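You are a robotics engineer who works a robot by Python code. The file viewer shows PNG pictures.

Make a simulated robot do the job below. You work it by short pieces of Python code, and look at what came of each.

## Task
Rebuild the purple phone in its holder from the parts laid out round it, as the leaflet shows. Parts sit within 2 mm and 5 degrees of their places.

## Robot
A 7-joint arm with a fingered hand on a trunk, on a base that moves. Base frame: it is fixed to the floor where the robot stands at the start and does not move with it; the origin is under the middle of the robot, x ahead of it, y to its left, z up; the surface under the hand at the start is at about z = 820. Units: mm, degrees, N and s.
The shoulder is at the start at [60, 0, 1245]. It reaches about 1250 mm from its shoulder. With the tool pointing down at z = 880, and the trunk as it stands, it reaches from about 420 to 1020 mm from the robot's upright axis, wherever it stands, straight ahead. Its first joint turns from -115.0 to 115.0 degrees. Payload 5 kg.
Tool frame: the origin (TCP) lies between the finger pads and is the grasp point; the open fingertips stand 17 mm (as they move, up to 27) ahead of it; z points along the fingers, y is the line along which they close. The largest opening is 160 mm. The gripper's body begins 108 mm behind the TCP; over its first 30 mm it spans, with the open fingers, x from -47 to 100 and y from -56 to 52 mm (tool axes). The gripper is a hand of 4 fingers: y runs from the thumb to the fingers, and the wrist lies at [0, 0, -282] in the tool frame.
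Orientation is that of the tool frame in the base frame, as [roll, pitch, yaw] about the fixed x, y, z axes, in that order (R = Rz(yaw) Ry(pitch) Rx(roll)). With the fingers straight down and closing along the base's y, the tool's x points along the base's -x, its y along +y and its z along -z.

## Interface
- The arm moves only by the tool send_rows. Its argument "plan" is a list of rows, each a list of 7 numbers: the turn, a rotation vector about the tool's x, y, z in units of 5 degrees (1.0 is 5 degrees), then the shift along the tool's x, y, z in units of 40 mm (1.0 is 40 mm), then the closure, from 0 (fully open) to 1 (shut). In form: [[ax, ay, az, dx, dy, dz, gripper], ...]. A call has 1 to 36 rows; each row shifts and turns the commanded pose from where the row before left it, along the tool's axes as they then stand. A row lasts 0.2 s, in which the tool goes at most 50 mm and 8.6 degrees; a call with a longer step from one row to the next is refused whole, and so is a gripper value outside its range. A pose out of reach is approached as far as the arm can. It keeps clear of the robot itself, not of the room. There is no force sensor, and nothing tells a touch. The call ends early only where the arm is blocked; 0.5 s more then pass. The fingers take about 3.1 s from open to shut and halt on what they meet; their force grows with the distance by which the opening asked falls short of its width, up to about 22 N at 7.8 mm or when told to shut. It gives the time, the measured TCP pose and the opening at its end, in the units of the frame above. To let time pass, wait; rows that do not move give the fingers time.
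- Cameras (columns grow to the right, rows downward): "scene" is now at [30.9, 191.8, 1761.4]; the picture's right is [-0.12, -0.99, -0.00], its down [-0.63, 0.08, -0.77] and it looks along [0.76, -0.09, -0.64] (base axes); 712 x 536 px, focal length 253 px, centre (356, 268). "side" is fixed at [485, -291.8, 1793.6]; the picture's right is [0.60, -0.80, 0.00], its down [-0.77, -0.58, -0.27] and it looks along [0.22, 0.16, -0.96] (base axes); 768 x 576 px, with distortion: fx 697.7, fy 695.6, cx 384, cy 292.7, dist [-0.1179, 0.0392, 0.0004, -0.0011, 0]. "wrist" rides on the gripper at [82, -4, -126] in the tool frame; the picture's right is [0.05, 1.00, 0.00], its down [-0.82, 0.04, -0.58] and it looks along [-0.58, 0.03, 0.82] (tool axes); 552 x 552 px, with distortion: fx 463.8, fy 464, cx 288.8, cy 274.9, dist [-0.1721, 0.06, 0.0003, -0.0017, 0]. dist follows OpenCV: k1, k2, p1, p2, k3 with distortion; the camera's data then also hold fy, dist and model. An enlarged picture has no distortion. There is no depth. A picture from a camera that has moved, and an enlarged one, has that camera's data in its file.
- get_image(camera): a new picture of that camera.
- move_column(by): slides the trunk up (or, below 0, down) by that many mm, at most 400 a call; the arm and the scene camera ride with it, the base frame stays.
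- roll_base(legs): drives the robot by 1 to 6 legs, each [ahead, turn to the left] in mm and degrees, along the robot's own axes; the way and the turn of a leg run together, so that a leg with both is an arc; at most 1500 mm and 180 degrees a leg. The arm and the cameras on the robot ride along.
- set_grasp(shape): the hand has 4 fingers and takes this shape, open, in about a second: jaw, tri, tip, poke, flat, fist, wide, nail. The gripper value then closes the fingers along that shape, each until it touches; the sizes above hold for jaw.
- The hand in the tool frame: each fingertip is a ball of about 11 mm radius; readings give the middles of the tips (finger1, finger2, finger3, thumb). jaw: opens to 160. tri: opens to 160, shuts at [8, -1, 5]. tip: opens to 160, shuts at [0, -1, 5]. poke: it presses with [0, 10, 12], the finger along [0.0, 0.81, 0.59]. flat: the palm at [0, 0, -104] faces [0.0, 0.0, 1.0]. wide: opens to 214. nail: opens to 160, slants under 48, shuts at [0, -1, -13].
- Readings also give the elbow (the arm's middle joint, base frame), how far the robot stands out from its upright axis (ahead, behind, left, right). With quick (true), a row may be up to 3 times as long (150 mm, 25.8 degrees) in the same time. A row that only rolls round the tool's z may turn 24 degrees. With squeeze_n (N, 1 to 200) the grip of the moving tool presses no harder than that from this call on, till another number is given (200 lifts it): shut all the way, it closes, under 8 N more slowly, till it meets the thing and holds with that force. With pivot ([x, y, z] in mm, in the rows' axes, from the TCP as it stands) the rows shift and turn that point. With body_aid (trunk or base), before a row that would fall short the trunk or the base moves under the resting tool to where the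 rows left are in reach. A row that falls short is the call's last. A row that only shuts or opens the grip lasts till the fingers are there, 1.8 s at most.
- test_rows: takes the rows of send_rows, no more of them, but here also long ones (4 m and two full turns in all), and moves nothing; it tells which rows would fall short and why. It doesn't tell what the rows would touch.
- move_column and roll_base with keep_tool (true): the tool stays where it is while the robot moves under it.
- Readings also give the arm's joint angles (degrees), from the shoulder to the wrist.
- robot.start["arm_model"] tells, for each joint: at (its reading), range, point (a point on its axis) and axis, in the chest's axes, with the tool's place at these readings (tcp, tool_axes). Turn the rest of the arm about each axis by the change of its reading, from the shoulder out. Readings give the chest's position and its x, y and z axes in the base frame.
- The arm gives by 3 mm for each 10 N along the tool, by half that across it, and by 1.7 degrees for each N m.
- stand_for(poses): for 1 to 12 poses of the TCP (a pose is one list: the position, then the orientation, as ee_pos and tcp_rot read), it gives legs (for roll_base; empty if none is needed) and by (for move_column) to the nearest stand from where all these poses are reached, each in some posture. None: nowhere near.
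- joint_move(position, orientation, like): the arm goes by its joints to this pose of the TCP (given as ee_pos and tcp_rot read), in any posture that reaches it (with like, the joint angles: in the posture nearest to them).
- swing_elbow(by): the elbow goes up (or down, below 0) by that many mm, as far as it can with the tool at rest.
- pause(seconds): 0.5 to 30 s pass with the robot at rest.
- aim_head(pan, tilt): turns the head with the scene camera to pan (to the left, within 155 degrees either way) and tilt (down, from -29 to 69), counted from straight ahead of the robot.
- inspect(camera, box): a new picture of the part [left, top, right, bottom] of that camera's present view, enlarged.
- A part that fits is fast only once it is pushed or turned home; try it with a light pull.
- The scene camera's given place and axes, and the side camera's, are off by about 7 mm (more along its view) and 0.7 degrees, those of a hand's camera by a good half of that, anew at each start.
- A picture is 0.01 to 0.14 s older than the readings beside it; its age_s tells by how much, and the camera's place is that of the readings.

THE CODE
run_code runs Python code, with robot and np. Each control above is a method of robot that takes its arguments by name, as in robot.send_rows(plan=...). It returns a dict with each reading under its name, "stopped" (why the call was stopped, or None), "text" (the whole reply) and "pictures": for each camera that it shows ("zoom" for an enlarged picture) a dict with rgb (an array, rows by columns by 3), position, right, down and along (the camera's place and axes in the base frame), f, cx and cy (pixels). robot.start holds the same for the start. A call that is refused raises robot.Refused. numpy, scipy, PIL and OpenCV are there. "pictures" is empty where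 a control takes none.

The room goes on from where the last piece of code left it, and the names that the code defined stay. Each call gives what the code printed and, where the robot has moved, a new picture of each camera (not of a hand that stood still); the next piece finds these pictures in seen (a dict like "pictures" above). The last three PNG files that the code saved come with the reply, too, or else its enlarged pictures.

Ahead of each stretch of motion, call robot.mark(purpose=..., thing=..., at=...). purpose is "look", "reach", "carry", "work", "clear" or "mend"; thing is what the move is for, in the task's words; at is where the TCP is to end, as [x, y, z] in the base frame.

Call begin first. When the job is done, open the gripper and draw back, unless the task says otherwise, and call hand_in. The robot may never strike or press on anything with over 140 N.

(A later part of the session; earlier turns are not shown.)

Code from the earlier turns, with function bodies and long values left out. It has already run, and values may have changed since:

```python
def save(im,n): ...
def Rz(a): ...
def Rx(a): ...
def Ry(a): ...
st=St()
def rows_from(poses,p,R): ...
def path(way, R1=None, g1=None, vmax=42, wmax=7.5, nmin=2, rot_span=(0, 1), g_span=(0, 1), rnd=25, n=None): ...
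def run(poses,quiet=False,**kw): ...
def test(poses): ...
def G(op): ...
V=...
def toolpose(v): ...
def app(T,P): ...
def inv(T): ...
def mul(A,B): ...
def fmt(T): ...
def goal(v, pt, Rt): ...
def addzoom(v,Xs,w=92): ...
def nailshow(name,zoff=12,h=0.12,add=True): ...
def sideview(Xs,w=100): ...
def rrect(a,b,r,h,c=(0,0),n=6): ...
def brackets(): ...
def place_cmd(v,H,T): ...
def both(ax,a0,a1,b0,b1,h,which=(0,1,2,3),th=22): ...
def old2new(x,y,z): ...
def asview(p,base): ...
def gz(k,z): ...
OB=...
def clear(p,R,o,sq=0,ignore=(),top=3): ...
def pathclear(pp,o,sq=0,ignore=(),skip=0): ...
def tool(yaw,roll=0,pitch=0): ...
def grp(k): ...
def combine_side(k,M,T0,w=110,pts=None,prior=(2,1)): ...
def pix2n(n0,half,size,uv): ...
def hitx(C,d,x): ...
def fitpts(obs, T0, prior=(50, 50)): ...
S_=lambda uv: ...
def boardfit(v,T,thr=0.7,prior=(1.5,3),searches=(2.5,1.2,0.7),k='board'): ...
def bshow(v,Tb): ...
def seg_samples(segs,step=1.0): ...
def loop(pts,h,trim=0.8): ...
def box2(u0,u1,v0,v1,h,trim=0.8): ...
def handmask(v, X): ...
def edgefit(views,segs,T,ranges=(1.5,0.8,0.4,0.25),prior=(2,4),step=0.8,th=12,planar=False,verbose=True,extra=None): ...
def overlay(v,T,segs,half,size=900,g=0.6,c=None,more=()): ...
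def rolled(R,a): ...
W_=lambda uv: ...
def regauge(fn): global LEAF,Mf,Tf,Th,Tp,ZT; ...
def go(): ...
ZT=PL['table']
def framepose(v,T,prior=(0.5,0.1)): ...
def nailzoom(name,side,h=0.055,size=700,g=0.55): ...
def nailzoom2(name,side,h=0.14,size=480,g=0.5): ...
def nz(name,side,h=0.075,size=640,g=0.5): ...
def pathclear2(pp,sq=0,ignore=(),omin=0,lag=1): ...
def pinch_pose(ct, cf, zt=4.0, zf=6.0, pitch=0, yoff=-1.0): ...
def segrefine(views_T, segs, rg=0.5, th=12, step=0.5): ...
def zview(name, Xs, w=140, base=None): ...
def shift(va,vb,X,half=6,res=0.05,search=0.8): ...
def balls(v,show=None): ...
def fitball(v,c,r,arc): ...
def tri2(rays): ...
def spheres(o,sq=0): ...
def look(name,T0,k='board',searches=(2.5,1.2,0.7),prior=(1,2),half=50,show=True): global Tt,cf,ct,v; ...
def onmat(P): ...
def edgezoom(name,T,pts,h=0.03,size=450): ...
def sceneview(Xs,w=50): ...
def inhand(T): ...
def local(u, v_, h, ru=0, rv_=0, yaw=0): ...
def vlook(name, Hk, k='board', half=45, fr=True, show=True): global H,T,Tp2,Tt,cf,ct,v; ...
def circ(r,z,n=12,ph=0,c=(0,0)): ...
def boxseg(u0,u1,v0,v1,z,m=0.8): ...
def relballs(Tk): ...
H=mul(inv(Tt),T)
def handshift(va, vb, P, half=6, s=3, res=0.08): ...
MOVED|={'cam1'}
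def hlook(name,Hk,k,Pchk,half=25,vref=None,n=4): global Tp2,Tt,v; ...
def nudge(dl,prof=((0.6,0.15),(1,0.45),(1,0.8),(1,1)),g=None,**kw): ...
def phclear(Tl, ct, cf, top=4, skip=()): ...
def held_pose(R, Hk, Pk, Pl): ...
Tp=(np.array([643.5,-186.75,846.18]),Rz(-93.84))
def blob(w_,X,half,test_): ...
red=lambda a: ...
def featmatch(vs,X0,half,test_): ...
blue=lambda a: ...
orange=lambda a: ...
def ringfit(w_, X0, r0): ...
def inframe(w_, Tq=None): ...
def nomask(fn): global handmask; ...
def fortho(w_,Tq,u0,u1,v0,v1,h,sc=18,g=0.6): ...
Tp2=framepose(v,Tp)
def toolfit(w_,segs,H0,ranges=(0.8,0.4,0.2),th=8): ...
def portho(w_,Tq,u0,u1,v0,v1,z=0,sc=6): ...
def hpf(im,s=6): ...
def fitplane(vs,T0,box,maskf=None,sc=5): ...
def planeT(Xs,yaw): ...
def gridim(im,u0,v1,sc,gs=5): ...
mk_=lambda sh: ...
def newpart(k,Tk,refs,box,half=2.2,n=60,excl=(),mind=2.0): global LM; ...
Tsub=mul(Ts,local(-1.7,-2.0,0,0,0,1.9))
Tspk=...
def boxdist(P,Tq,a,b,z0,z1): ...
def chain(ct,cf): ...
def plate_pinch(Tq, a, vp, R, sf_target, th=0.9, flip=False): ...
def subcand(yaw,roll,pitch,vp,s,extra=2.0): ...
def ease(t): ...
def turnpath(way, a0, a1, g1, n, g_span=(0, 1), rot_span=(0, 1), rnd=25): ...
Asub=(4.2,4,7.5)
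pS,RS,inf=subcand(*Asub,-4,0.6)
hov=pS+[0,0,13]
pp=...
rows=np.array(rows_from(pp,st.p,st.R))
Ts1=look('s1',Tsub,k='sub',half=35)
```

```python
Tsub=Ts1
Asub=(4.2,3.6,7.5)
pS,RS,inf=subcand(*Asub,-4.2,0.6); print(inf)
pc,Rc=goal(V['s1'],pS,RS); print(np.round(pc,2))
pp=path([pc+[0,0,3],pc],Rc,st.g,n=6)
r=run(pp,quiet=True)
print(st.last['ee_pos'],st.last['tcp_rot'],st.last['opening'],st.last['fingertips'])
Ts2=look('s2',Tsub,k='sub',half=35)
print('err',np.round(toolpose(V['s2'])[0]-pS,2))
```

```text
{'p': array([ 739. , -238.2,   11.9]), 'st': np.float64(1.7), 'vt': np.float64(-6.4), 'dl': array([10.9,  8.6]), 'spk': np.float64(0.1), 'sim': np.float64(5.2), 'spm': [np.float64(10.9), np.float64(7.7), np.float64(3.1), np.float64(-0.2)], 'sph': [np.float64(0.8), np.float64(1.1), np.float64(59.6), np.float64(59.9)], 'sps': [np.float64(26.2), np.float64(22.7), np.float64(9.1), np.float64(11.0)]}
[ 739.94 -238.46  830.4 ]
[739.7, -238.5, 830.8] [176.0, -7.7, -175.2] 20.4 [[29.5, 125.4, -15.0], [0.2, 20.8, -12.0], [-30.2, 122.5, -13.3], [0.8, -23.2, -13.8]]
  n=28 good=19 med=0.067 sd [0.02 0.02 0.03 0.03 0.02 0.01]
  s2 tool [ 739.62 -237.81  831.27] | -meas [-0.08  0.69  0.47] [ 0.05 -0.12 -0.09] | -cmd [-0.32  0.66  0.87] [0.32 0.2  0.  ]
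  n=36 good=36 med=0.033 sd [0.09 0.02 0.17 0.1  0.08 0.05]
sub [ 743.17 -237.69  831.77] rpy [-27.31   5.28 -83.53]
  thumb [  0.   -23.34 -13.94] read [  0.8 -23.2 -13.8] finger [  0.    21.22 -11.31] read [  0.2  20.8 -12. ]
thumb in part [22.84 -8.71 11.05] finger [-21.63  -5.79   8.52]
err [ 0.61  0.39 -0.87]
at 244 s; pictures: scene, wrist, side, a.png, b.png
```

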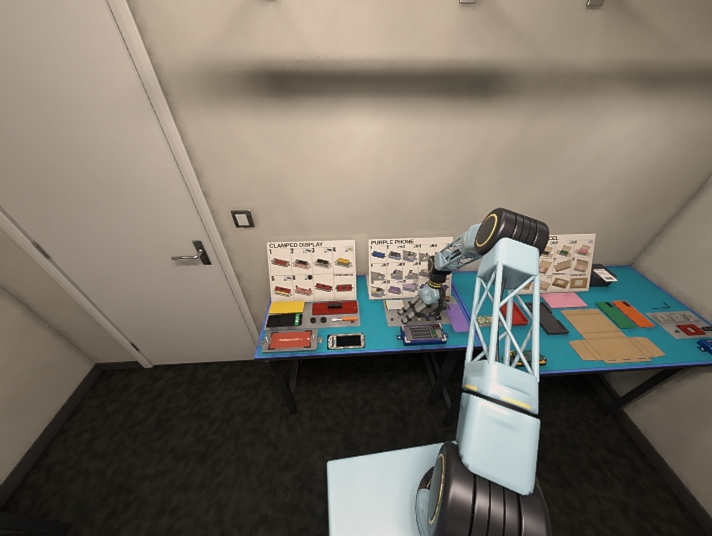

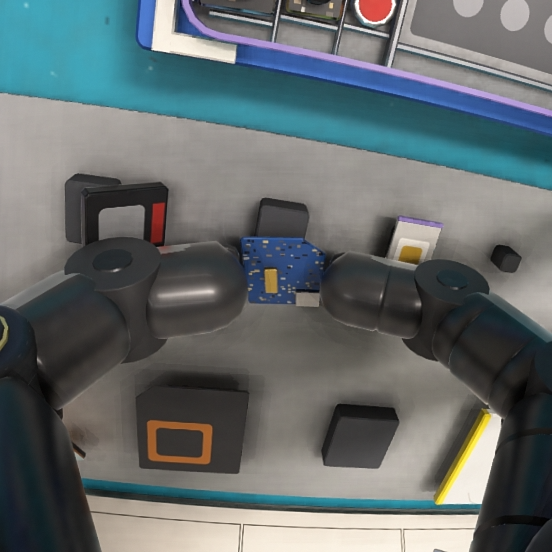

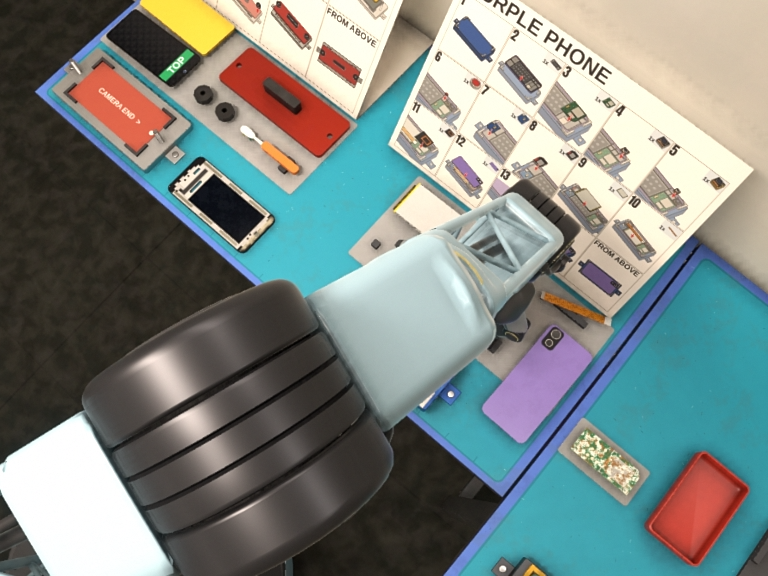

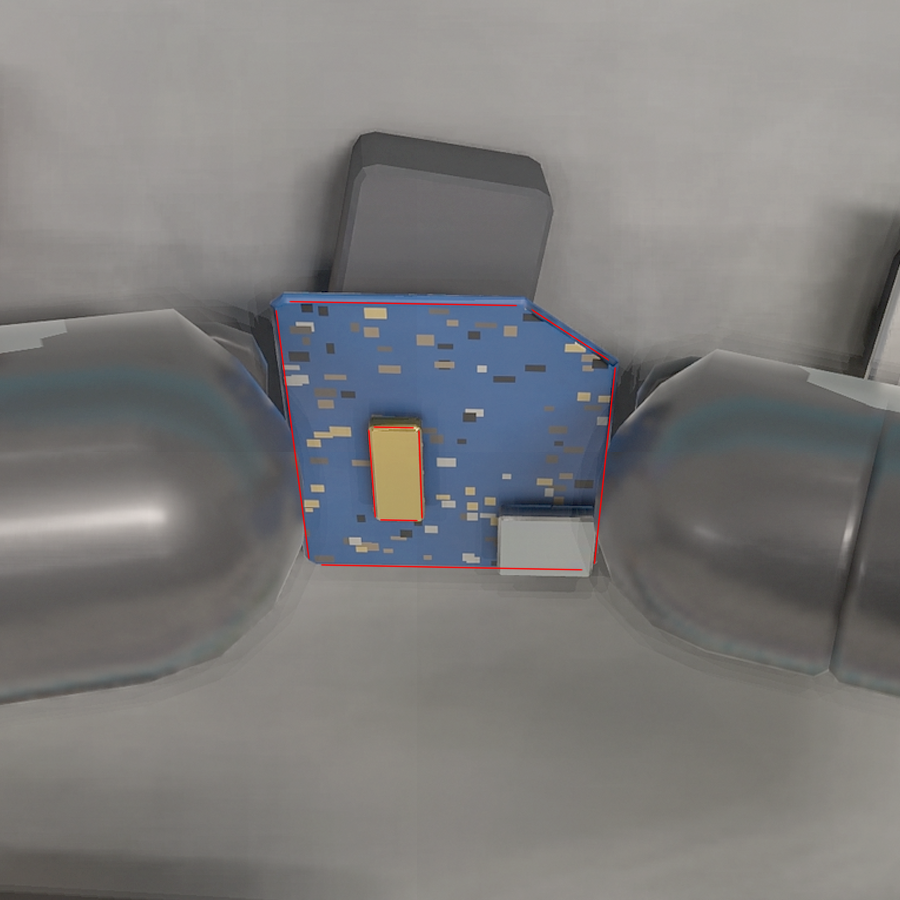

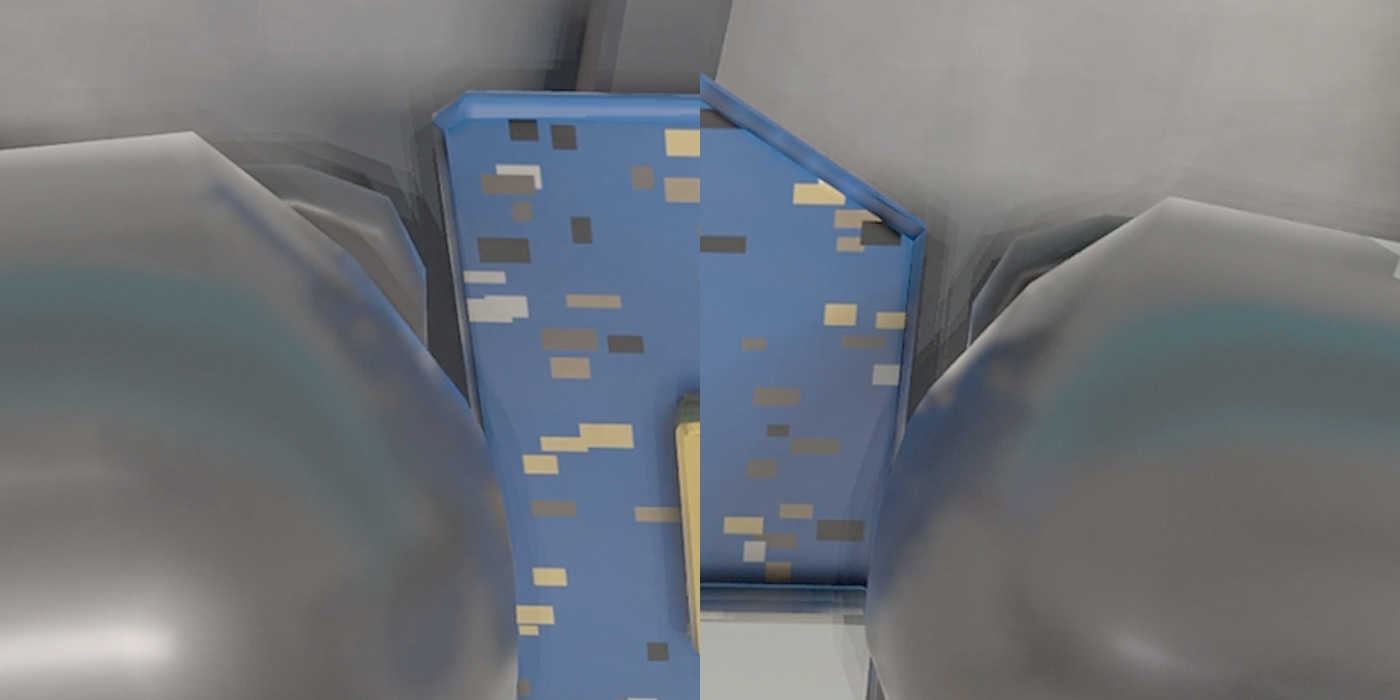

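```python
r=run([(st.p,st.R,G(12)),(st.p,st.R,G(12))],quiet=True,squeeze_n=4)
print(st.last['ee_pos'],st.last['tcp_rot'],st.last['opening'],st.last['fingertips'])
MOVED.add('sub') if isinstance(MOVED,set) else MOVED.append('sub')
Ts3=look('s3',Ts2,k='sub',half=35)
Hs=mul(inv(toolpose(V['s3'])),Ts3); print(fmt(Hs))
```

```text
[739.8, -238.5, 831.0] [176.0, -7.7, -175.2] 16.8 [[29.6, 115.3, -7.1], [0.4, 19.4, -10.3], [-29.9, 117.0, -7.9], [0.4, -19.7, -14.8]]
  n=27 good=17 med=0.080 sd [0.02 0.02 0.04 0.04 0.02 0.01]
  s3 tool [ 739.7  -237.76  831.44] | -meas [-0.1   0.74  0.44] [-0.07 -0.13 -0.12] | -cmd [-0.25  0.7   1.04] [ 0.2   0.2  -0.03]
  n=34 good=33 med=0.031 sd [0.1  0.03 0.19 0.12 0.09 0.06]
sub [ 743.52 -237.65  831.45] rpy [-23.96   4.2  -84.77]
  thumb [  0.   -21.87 -13.6 ] read [  0.4 -19.7 -14.8] finger [  0.    19.33 -10.58] read [  0.4  19.4 -10.3]
thumb in part [21.59 -7.75 11.41] finger [-19.59  -6.1    8.63]
[-3.78 -0.16 -0.52] rpy [163.56  -0.17 -91.11]
at 245 s; pictures: scene, wrist, side, a.png, b.png
```

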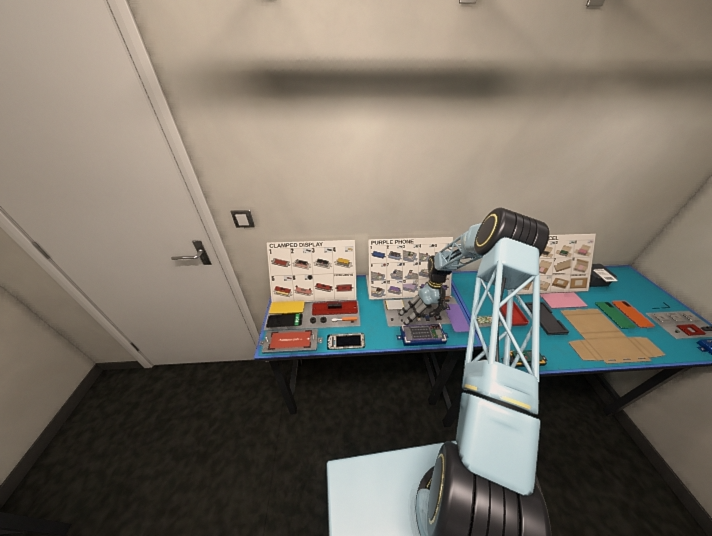

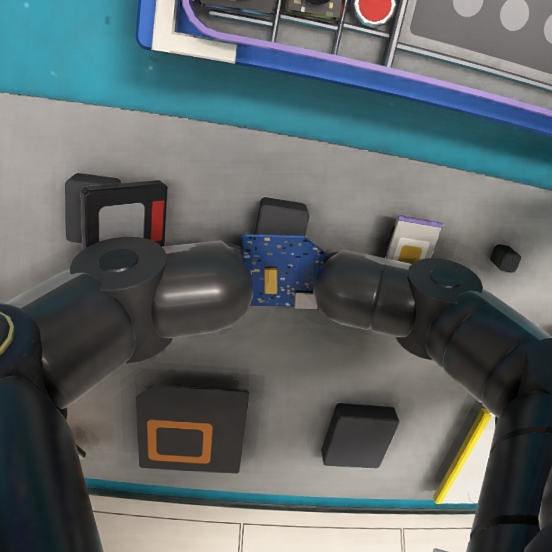

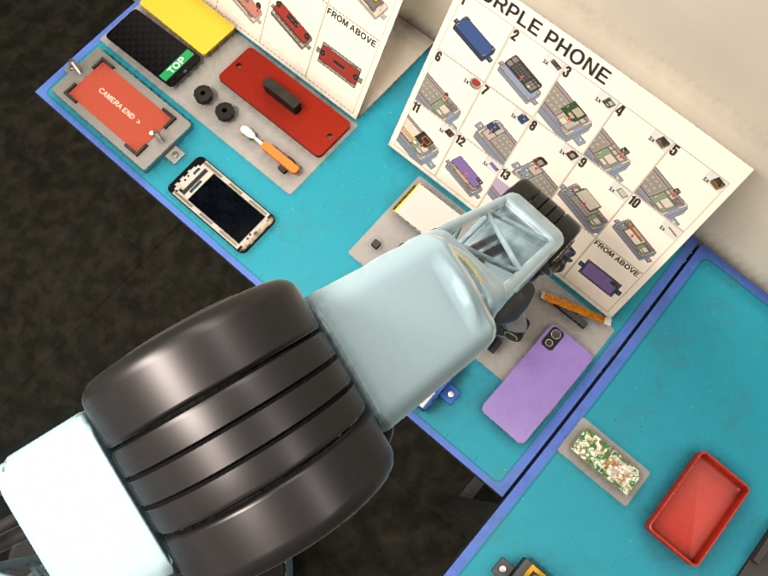

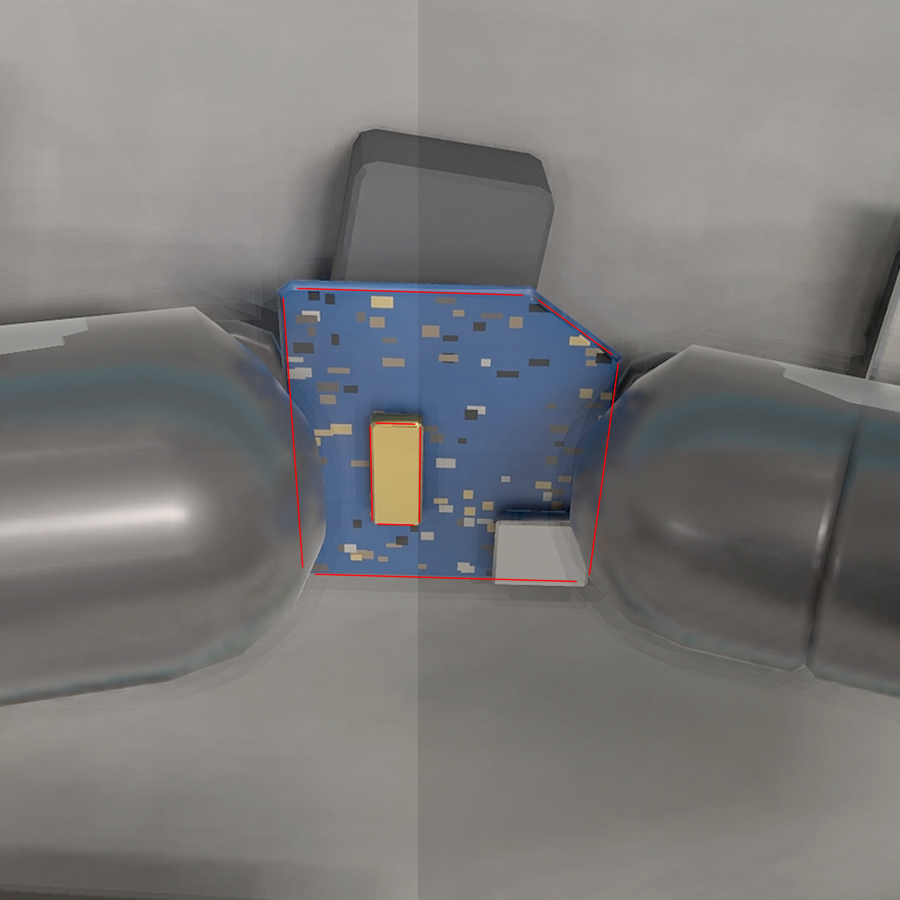

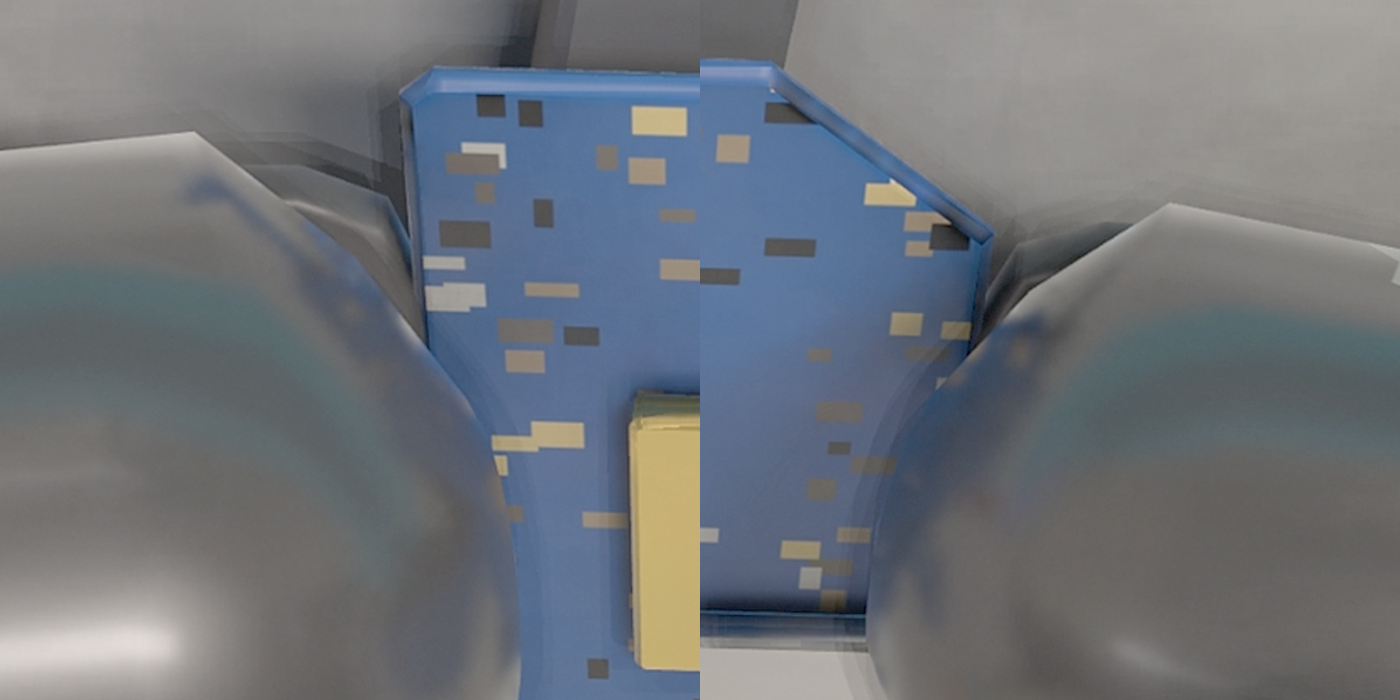

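```python
robot.mark(purpose='carry',thing='blue sub-board',at=[627.0,-117.0,856.0])
pp=path([st.p+[0,0,12]],st.R,st.g,n=4)
r=run(pp,quiet=True)
print(st.last['ee_pos'],st.last['tcp_rot'],st.last['opening'],st.last['fingertips'])
Tt=toolpose(V['s3']); Tg=mul((Tt[0]+[0,0,12],Tt[1]),Hs)
Ts4=look('s4',Tg,k='sub',half=35)
Hs4=mul(inv(toolpose(V['s4'])),Ts4); print(fmt(Hs4))
```

```text
[740.7, -238.5, 842.4] [176.0, -7.7, -175.2] 16.4 [[30.5, 107.6, -0.9], [0.4, 19.4, -10.3], [-29.7, 105.0, -1.1], [0.2, -22.2, -13.8]]
  n=28 good=18 med=0.065 sd [0.02 0.02 0.03 0.04 0.02 0.01]
  s4 tool [ 740.15 -237.86  843.2 ] | -meas [-0.55  0.64  0.8 ] [-0.05 -0.13 -0.09] | -cmd [0.2  0.61 0.79] [0.22 0.19 0.  ]
  n=34 good=33 med=0.035 sd [0.1  0.03 0.19 0.12 0.09 0.06]
sub [ 743.93 -237.86  843.08] rpy [-24.7    4.46 -84.83]
  thumb [  0.   -21.96 -13.51] read [  0.2 -22.2 -13.8] finger [  0.    19.28 -10.71] read [  0.4  19.4 -10.3]
thumb in part [21.51 -7.88 11.44] finger [-19.71  -6.25   8.7 ]
[-3.76 -0.28 -0.4 ] rpy [162.82  -0.42 -91.05]
at 247 s; pictures: scene, wrist, side, a.png, b.png
```

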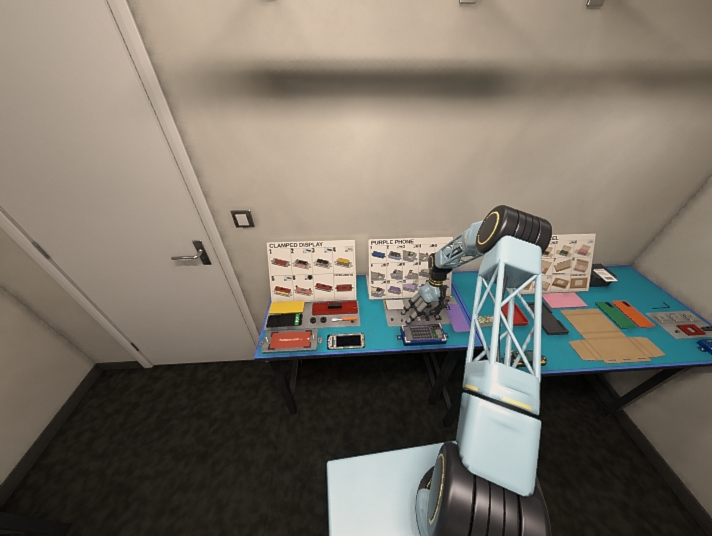

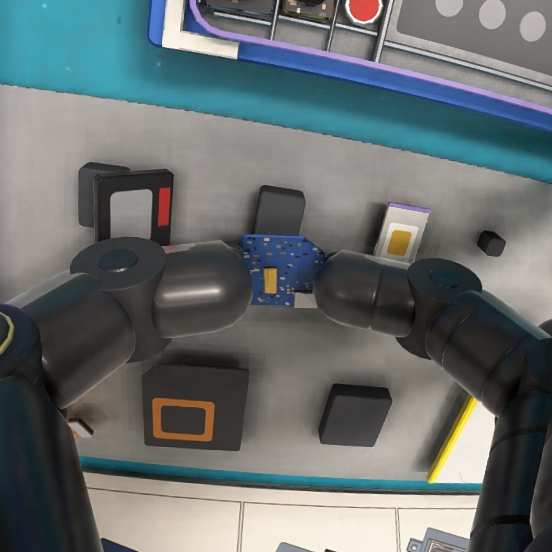

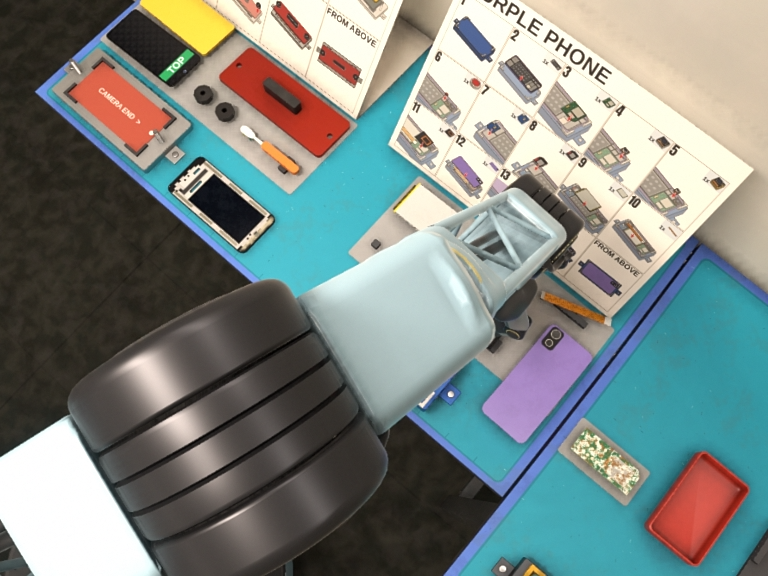

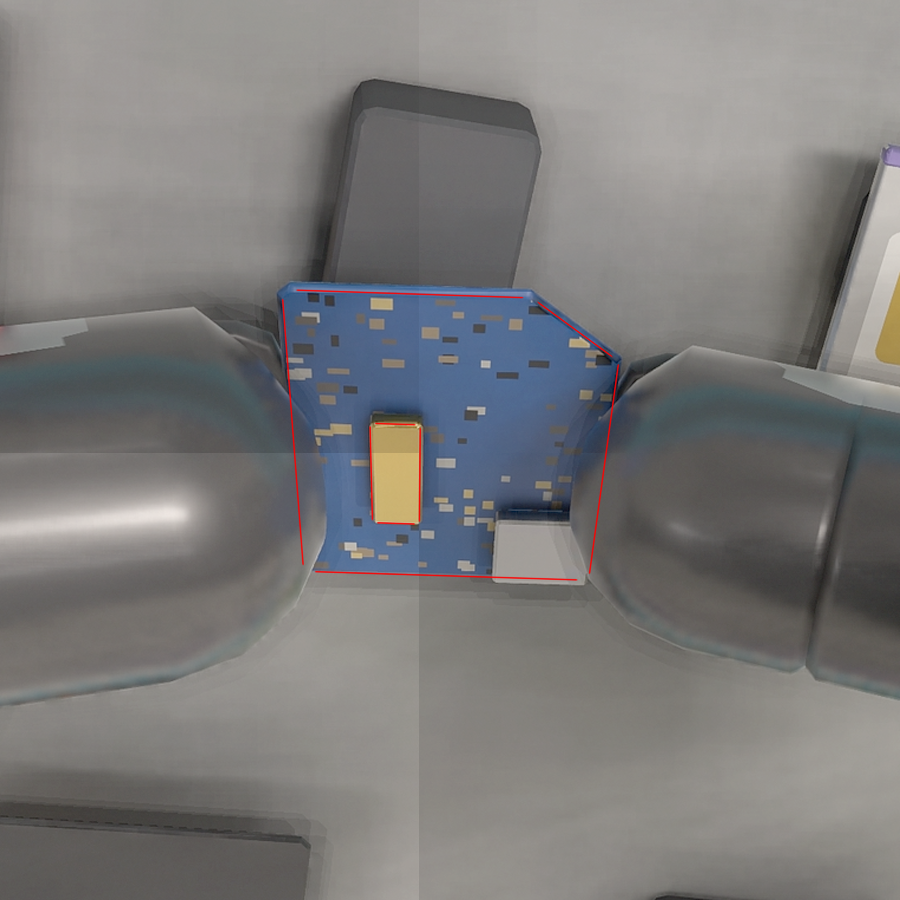

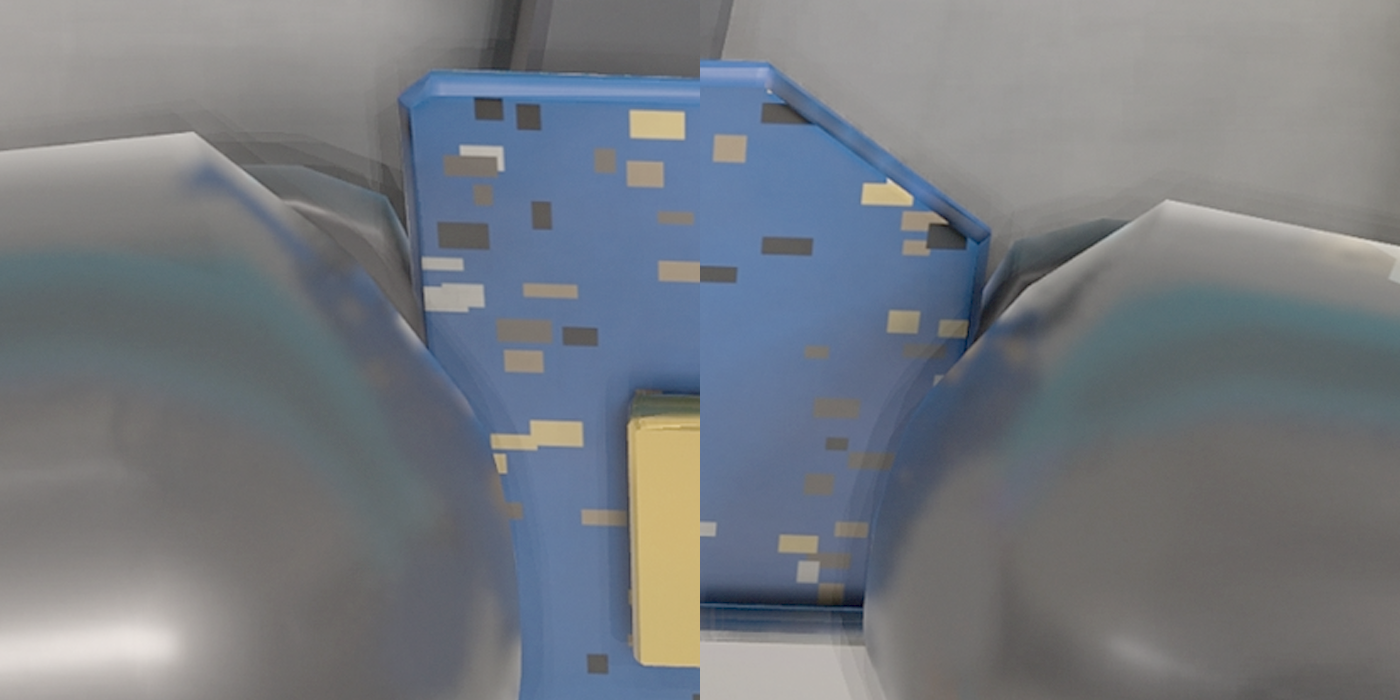

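```python
Hs=Hs4
print(fmt(Tp), fmt(Tp2))
cts,cfs=np.array([0,-21.96,-13.5]),np.array([0,19.3,-10.65])
def subplace(th,vb=-0.4,u=-67.8,hb=2.75,rv_=0,Hk=None):
    Hk=Hs if Hk is None else Hk
    Rl=local(0,0,0,-th,rv_,0)[1]
    pl=np.array([u,vb,hb])-Rl@np.array([0,17.85,-0.9])
    Tl=(pl,Rl); return Tl, mul(Tl,inv(Hk))
for th in (16,18,19,20,21,22,24):
  for rv_ in (0,3):
    Tl,Ttool=subplace(th,rv_=rv_,hb=2.75+12.2*np.sin(np.radians(rv_)))
    print(th,rv_,np.round(Ttool[0],1),'nails h',np.round(app(Ttool,[0,12.0,-1.5])[2],1),np.round(app(Ttool,[0,-12.7,-2])[2],1),phclear(Ttool,cts,cfs), [np.round(app(Ttool,[sx,105,-1]),0) for sx in(30,-30)])
```

```text
[ 643.5  -186.75  846.18] rpy [  0.     0.   -93.84] [ 643.54 -186.24  846.16] rpy [  0.04   0.02 -93.79]
16 0 [-68.3 -21.7   2.3] nails h 6.9 0.6 [(-8.44, 't', 'floor'), (-6.29, 't', 'rim-v'), (-5.84, 't', 'holder'), (-3.06, 't', 'xrib2')] [array([-172.,  -49.,   24.]), array([-166.,    9.,   40.])]
16 3 [-68.6 -21.7   1.8] nails h 6.5 0.2 [(-9.23, 't', 'floor'), (-7.21, 't', 'rim-v'), (-6.63, 't', 'holder'), (-3.54, 't', 'xrib2')] [array([-173.,  -48.,   22.]), array([-166.,    8.,   41.])]
18 0 [-68.3 -21.7   2.3] nails h 7.3 0.2 [(-10.04, 't', 'floor'), (-7.44, 't', 'holder'), (-6.29, 't', 'rim-v'), (-2.99, 't', 'xrib2')] [array([-171.,  -49.,   27.]), array([-165.,    9.,   44.])]
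18 3 [-68.7 -21.7   1.9] nails h 6.9 -0.3 [(-10.82, 't', 'floor'), (-8.22, 't', 'holder'), (-7.21, 't', 'rim-v'), (-3.45, 't', 'xrib2')] [array([-172.,  -48.,   25.]), array([-165.,    8.,   45.])]
19 0 [-68.3 -21.7   2.3] nails h 7.5 -0.0 [(-10.85, 't', 'floor'), (-8.25, 't', 'holder'), (-6.29, 't', 'rim-v'), (-2.93, 't', 'xrib2')] [array([-171.,  -49.,   29.]), array([-164.,    9.,   45.])]
19 3 [-68.7 -21.7   1.9] nails h 7.1 -0.5 [(-11.62, 't', 'floor'), (-9.02, 't', 'holder'), (-7.21, 't', 'rim-v'), (-3.39, 't', 'xrib2')] [array([-172.,  -48.,   27.]), array([-164.,    8.,   47.])]
20 0 [-68.3 -21.7   2.3] nails h 7.7 -0.2 [(-11.66, 't', 'floor'), (-9.06, 't', 'holder'), (-6.29, 't', 'rim-v'), (-2.87, 't', 'xrib2')] [array([-170.,  -49.,   31.]), array([-163.,    9.,   47.])]
20 3 [-68.7 -21.7   1.9] nails h 7.3 -0.7 [(-12.42, 't', 'floor'), (-9.82, 't', 'holder'), (-7.21, 't', 'rim-v'), (-3.34, 't', 'xrib2')] [array([-171.,  -48.,   29.]), array([-163.,    8.,   48.])]
21 0 [-68.3 -21.7   2.3] nails h 7.9 -0.4 [(-12.46, 't', 'floor'), (-9.86, 't', 'holder'), (-6.29, 't', 'rim-v'), (-2.8, 't', 'xrib2')] [array([-170.,  -49.,   33.]), array([-162.,    9.,   49.])]
21 3 [-68.7 -21.7   1.9] nails h 7.5 -0.9 [(-13.22, 't', 'floor'), (-10.62, 't', 'holder'), (-7.21, 't', 'rim-v'), (-3.29, 't', 'xrib2')] [array([-171.,  -48.,   31.]), array([-162.,    8.,   50.])]
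22 0 [-68.3 -21.7   2.3] nails h 8.1 -0.6 [(-13.27, 't', 'floor'), (-10.67, 't', 'holder'), (-6.29, 't', 'rim-v'), (-2.74, 't', 'xrib2')] [array([-169.,  -49.,   34.]), array([-162.,    9.,   50.])]
22 3 [-68.8 -21.7   1.9] nails h 7.7 -1.1 [(-14.01, 't', 'floor'), (-11.41, 't', 'holder'), (-7.21, 't', 'rim-v'), (-3.25, 't', 'xrib2')] [array([-170.,  -48.,   33.]), array([-161.,    8.,   51.])]
24 0 [-68.4 -21.7   2.3] nails h 8.5 -1.0 [(-14.4, 't', 'floor'), (-12.29, 't', 'holder'), (-6.29, 't', 'rim-v'), (-2.63, 't', 'xrib2')] [array([-168.,  -49.,   38.]), array([-160.,    9.,   54.])]
24 3 [-68.8 -21.7   2. ] nails h 8.1 -1.5 [(-14.4, 't', 'floor'), (-13.01, 't', 'holder'), (-7.21, 't', 'rim-v'), (-3.19, 't', 'xrib2')] [array([-169.,  -48.,   36.]), array([-160.,    8.,   55.])]
at 247 s; pictures: none, as the robot has not moved
```

```python
def subplace(th,vb=-0.4,u=-67.8,hb=2.75,rv_=0,Hk=None):
    Hk=Hs if Hk is None else Hk
    Rl=Ry(rv_)@Rx(-th)
    pl=np.array([u,vb,hb])-Rl@np.array([0,17.85,-0.9])
    Tl=(pl,Rl); return Tl, mul(Tl,inv(Hk))
for th in (16,18,19,20,21,22,24):
  for rv_ in (0,3):
    Tl,Ttool=subplace(th,rv_=rv_,hb=2.75+12.2*np.sin(np.radians(rv_)))
    print(th,rv_,np.round(Ttool[0],1),'nails h',np.round(app(Ttool,[0,12.0,-1.5])[2],1),np.round(app(Ttool,[0,-12.7,-2])[2],1),phclear(Ttool,cts,cfs), [np.round(app(Ttool,[sx,105,-1]),0) for sx in(30,-30)])
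```

```text
16 0 [-68.1 -21.1   8.1] nails h 9.5 10.1 [(-0.19, 'f', 'rim-u'), (3.46, 't', 'xrib2'), (6.1, 't', 'floor'), (6.2, 't', 'rim-v')] [array([-174.,  -49.,    8.]), array([-173.,   11.,    9.])]
16 3 [-67.9 -21.1   8.7] nails h 10.7 10.1 [(0.86, 'f', 'rim-u'), (3.46, 't', 'xrib2'), (5.59, 't', 'floor'), (5.87, 't', 'rim-v')] [array([-173.,  -49.,   14.]), array([-172.,   11.,   15.])]
18 0 [-68.1 -20.9   8.8] nails h 10.2 10.9 [(0.41, 'f', 'rim-u'), (4.13, 't', 'xrib2'), (6.83, 't', 'floor'), (6.9, 'f', 'floor')] [array([-174.,  -49.,    9.]), array([-173.,   11.,    9.])]
18 3 [-67.8 -20.9   9.4] nails h 11.5 10.8 [(1.49, 'f', 'rim-u'), (4.12, 't', 'xrib2'), (6.32, 't', 'floor'), (6.86, 't', 'rim-v')] [array([-173.,  -49.,   16.]), array([-172.,   11.,   15.])]
19 0 [-68.1 -20.7   9.1] nails h 10.5 11.2 [(0.71, 'f', 'rim-u'), (4.45, 't', 'xrib2'), (7.19, 't', 'floor'), (7.22, 'f', 'floor')] [array([-174.,  -49.,   10.]), array([-173.,   11.,    8.])]
19 3 [-67.8 -20.7   9.8] nails h 11.8 11.2 [(1.8, 'f', 'rim-u'), (4.44, 't', 'xrib2'), (6.68, 't', 'floor'), (7.35, 't', 'rim-v')] [array([-173.,  -49.,   16.]), array([-172.,   11.,   14.])]
20 0 [-68.1 -20.6   9.5] nails h 10.9 11.6 [(1.01, 'f', 'rim-u'), (4.77, 't', 'xrib2'), (7.54, 'f', 'floor'), (7.54, 't', 'floor')] [array([-174.,  -49.,   11.]), array([-173.,   11.,    8.])]
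20 3 [-67.8 -20.6  10.1] nails h 12.2 11.6 [(2.11, 'f', 'rim-u'), (4.76, 't', 'xrib2'), (7.03, 't', 'floor'), (7.85, 't', 'rim-v')] [array([-173.,  -49.,   17.]), array([-172.,   11.,   14.])]
21 0 [-68.1 -20.5   9.8] nails h 11.2 11.9 [(1.3, 'f', 'rim-u'), (5.09, 't', 'xrib2'), (7.86, 'f', 'floor'), (7.89, 't', 'floor')] [array([-174.,  -49.,   12.]), array([-173.,   11.,    8.])]
21 3 [-67.8 -20.5  10.5] nails h 12.5 11.9 [(2.42, 'f', 'rim-u'), (5.07, 't', 'xrib2'), (7.37, 't', 'floor'), (8.34, 't', 'rim-v')] [array([-173.,  -49.,   18.]), array([-172.,   11.,   14.])]
22 0 [-68.1 -20.4  10.2] nails h 11.6 12.3 [(1.6, 'f', 'rim-u'), (5.4, 't', 'xrib2'), (8.17, 'f', 'floor'), (8.23, 't', 'floor')] [array([-174.,  -48.,   13.]), array([-173.,   11.,    8.])]
22 3 [-67.8 -20.4  10.8] nails h 12.8 12.3 [(2.72, 'f', 'rim-u'), (5.38, 't', 'xrib2'), (7.71, 't', 'floor'), (8.84, 't', 'rim-v')] [array([-173.,  -48.,   19.]), array([-172.,   11.,   14.])]
24 0 [-68.1 -20.1  10.9] nails h 12.2 13.0 [(2.17, 'f', 'rim-u'), (6.01, 't', 'xrib2'), (8.77, 'f', 'floor'), (8.89, 't', 'floor')] [array([-174.,  -48.,   14.]), array([-173.,   12.,    7.])]
24 3 [-67.7 -20.1  11.5] nails h 13.5 13.0 [(3.31, 'f', 'rim-u'), (5.99, 't', 'xrib2'), (8.37, 't', 'floor'), (9.83, 't', 'rim-v')] [array([-173.,  -48.,   21.]), array([-172.,   12.,   13.])]
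at 247 s; pictures: none, as the robot has not moved
```

```python
Tp=(Tp2[0].copy()*[1,1,0]+[0,0,846.18],Rz(-93.82))
Tl,Ttl=subplace(18.5,hb=2.75+9)
Tw=mul(Tp,Ttl); pc,Rc=goal(V['s4'],Tw[0],Tw[1]); print(np.round(pc,1))
p0=st.p.copy()
pp=path([p0+[0,0,34],[pc[0]+12,pc[1]-12,p0[2]+36],pc],Rc,st.g,n=16,rot_span=(0.15,0.9),rnd=15)
pathclear2(pp,sq=4,ignore=('sub',))
print([np.round(q[0],0).tolist() for q in pp])
print(test(pp)['text'][:60])
```

```text
[ 627.1 -117.5  863.3]
path min [((3.5, 'spare', 'brk'), 0), ((7.3, 'spare', 'brk'), 1), ((8.6, 'ftip', 'frame'), 15), ((10.0, 'ftip', 'frame'), 14)] rows 16
[[740.0, -238.0, 845.0], [740.0, -238.0, 851.0], [740.0, -238.0, 861.0], [737.0, -236.0, 873.0], [728.0, -226.0, 877.0], [717.0, -213.0, 877.0], [704.0, -200.0, 877.0], [692.0, -186.0, 877.0], [679.0, -173.0, 878.0], [667.0, -160.0, 878.0], [656.0, -147.0, 878.0], [646.0, -136.0, 878.0], [637.0, -128.0, 875.0], [632.0, -122.0, 869.0], [628.0, -119.0, 865.0], [627.0, -117.0, 863.0]]
every row is in reach
fingertips at the last pose, as now bent (base frame): [[606.0, -7.0, 865.0], [629.0, -98.0, 875.0], [666.0, -15.0, 864.0], [626.0, -139.0, 879.0]]
every row is in reach
fingertips at the last pose, as now be
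at 247 s; pictures: scene, wrist, side
```

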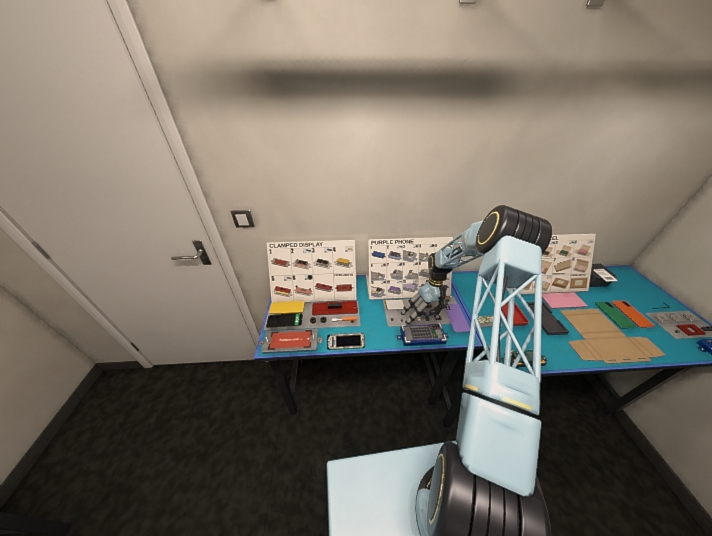

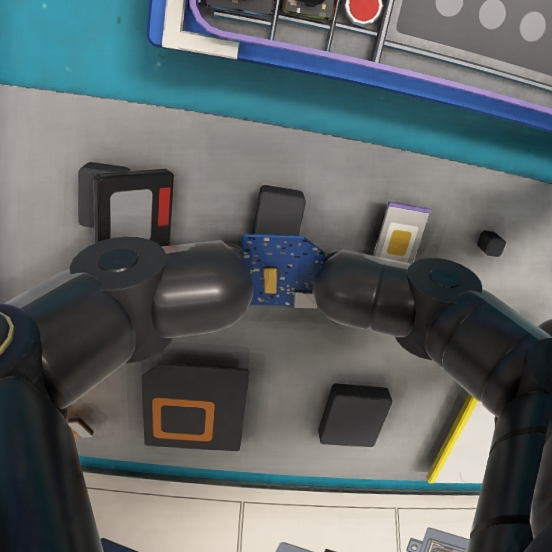

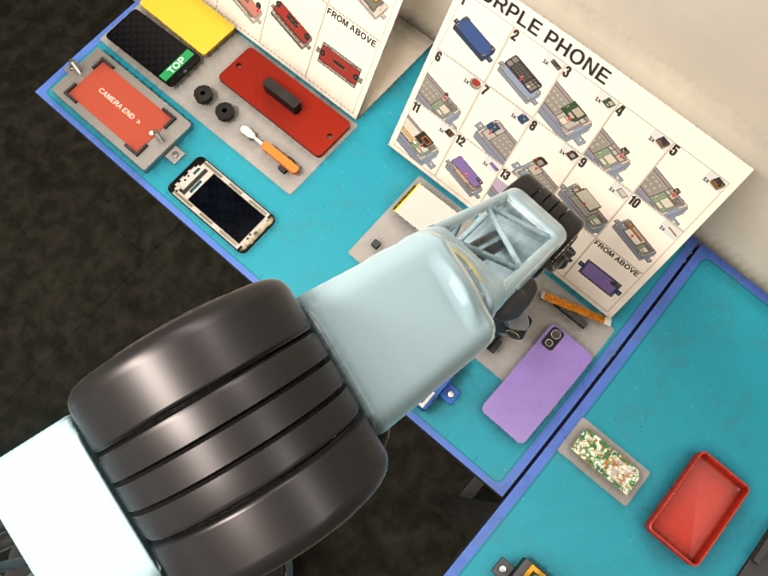

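```python
r=run(pp,quiet=True)
print(st.last['ee_pos'],st.last['tcp_rot'],st.last['opening'],st.last['fingertips'])
out=vlook('s5',Hs,k='sub',half=40)
print(out)
```

```text
[626.3, -117.8, 864.3] [-179.4, -1.3, 175.3] 16.4 [[30.5, 107.6, -0.9], [0.4, 19.4, -10.3], [-29.7, 105.0, -1.1], [0.2, -22.2, -13.8]]
  n=38 good=25 med=0.064 sd [0.02 0.02 0.04 0.01 0.01 0.01]
  s5 tool [ 626.9  -117.34  864.56] | -meas [0.6  0.46 0.26] [-0.    0.15 -0.01] | -cmd [-0.22  0.12  1.23] [0.06 0.34 0.16]
  thumb [  0.   -21.96 -13.59] read [  0.2 -22.2 -13.8] finger [  0.    19.34 -11.23] read [  0.4  19.4 -10.3]
  n=34 good=33 med=0.033 sd [0.12 0.01 0.18 0.12 0.09 0.05]
H [-3.86 -0.31 -0.22] rpy [162.32  -0.47 -90.88]
  n=7 good=5 med=0.050 sd [0.11 0.13 0.2  0.09 0.1  0.08]
frame [ 643.77 -185.86  846.09] rpy [  0.02   0.   -93.84] sub in frame [-66.86 -17.54  18.6 ] rpy [-19.16  -0.13   0.01]
(array([-66.86485409, -17.54052541,  18.60371347]), array([[ 0.99999745,  0.00057704, -0.00218533],
       [ 0.00017204,  0.94462352,  0.32815601],
       [ 0.00225367, -0.32815555,  0.94462101]]))
at 250 s; pictures: scene, wrist, side, a.png
```

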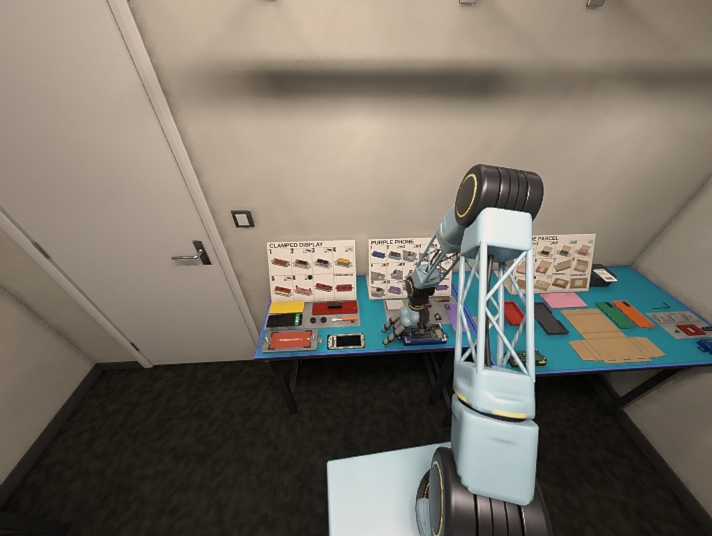

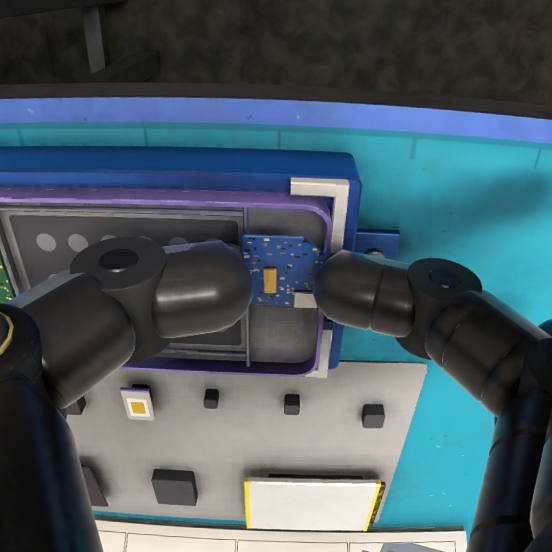

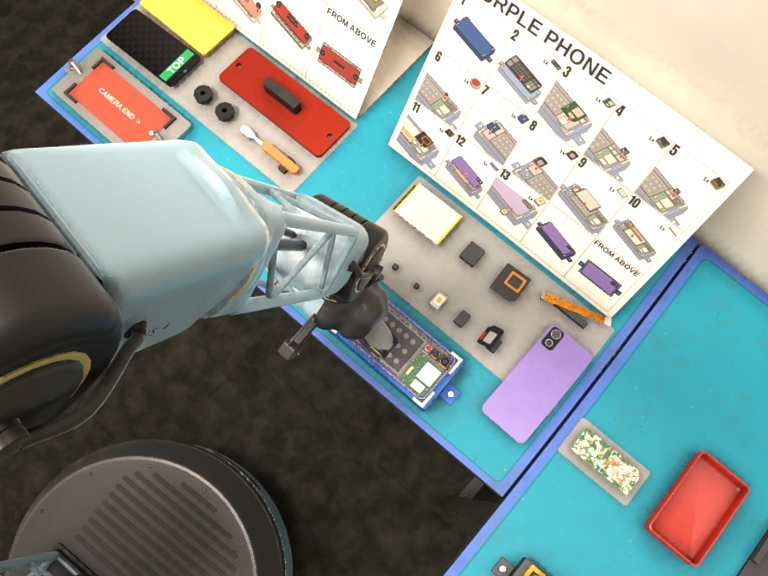

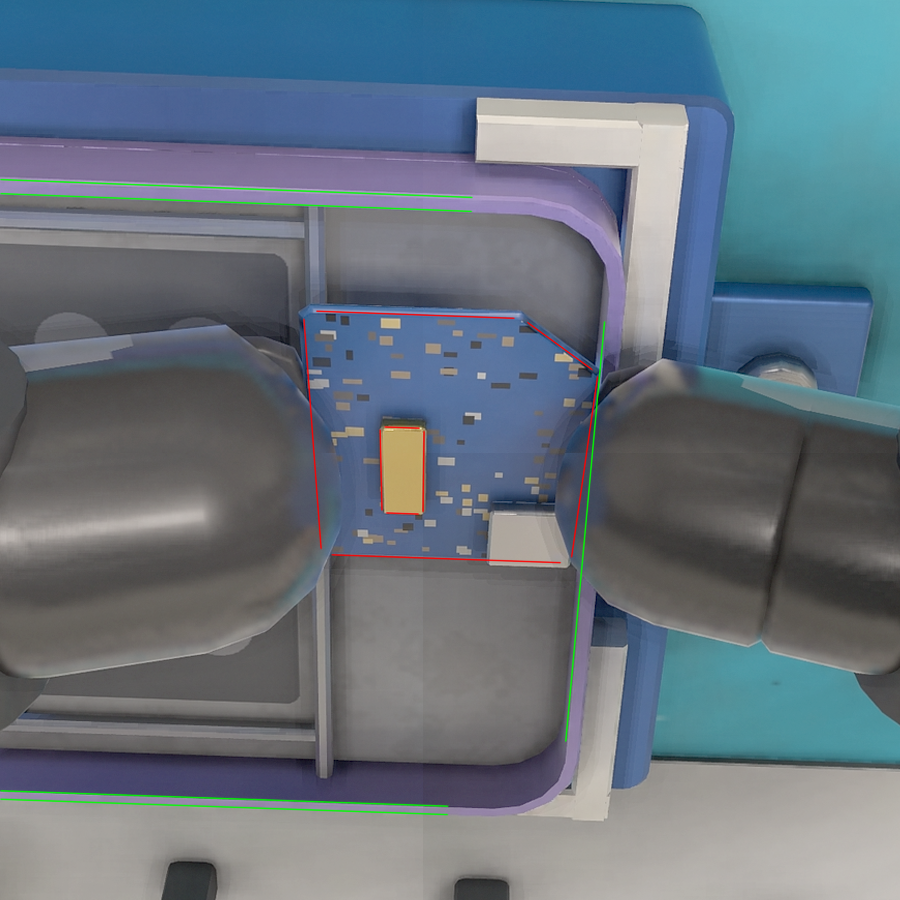

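```python
def lowend(Tl): return np.round([app(Tl,[su*12.2,17.85,-0.9]) for su in (-1,1)],2).tolist()
print(lowend(out))
nudge([-0.6,0.5,-3.8],quiet=True)
Hs=H
out=vlook('s6',Hs,k='sub',half=32); print(lowend(out))
im=fortho(V['s6'],Tp2,-86,-48,-42,42,6.9,sc=12); save(im,'b.png')
```

```text
[[-79.05, -0.98, 11.87], [-54.65, -0.97, 11.92]]
  n=39 good=25 med=0.065 sd [0.02 0.02 0.04 0.01 0.01 0.01]
  s6 tool [ 627.74 -116.23  860.68] | -meas [ 1.14 -0.03  0.48] [ 0.02  0.14 -0.01] | -cmd [0.08 0.67 1.15] [0.08 0.33 0.16]
  thumb [  0.   -21.94 -13.61] read [  0.2 -22.2 -13.8] finger [  0.    19.36 -11.16] read [  0.4  19.4 -10.3]
  n=34 good=33 med=0.029 sd [0.12 0.01 0.18 0.12 0.09 0.05]
H [-3.86 -0.32 -0.24] rpy [162.32  -0.49 -90.87]
  n=7 good=7 med=0.036 sd [0.05 0.05 0.08 0.08 0.09 0.06]
frame [ 643.66 -185.72  846.52] rpy [  0.17   0.24 -94.1 ] sub in frame [-67.88 -16.94  14.07] rpy [-19.3   -0.32   0.26]
[[-80.12, -0.44, 7.26], [-55.72, -0.33, 7.39]]
at 251 s; pictures: scene, wrist, side, a.png, b.png
```

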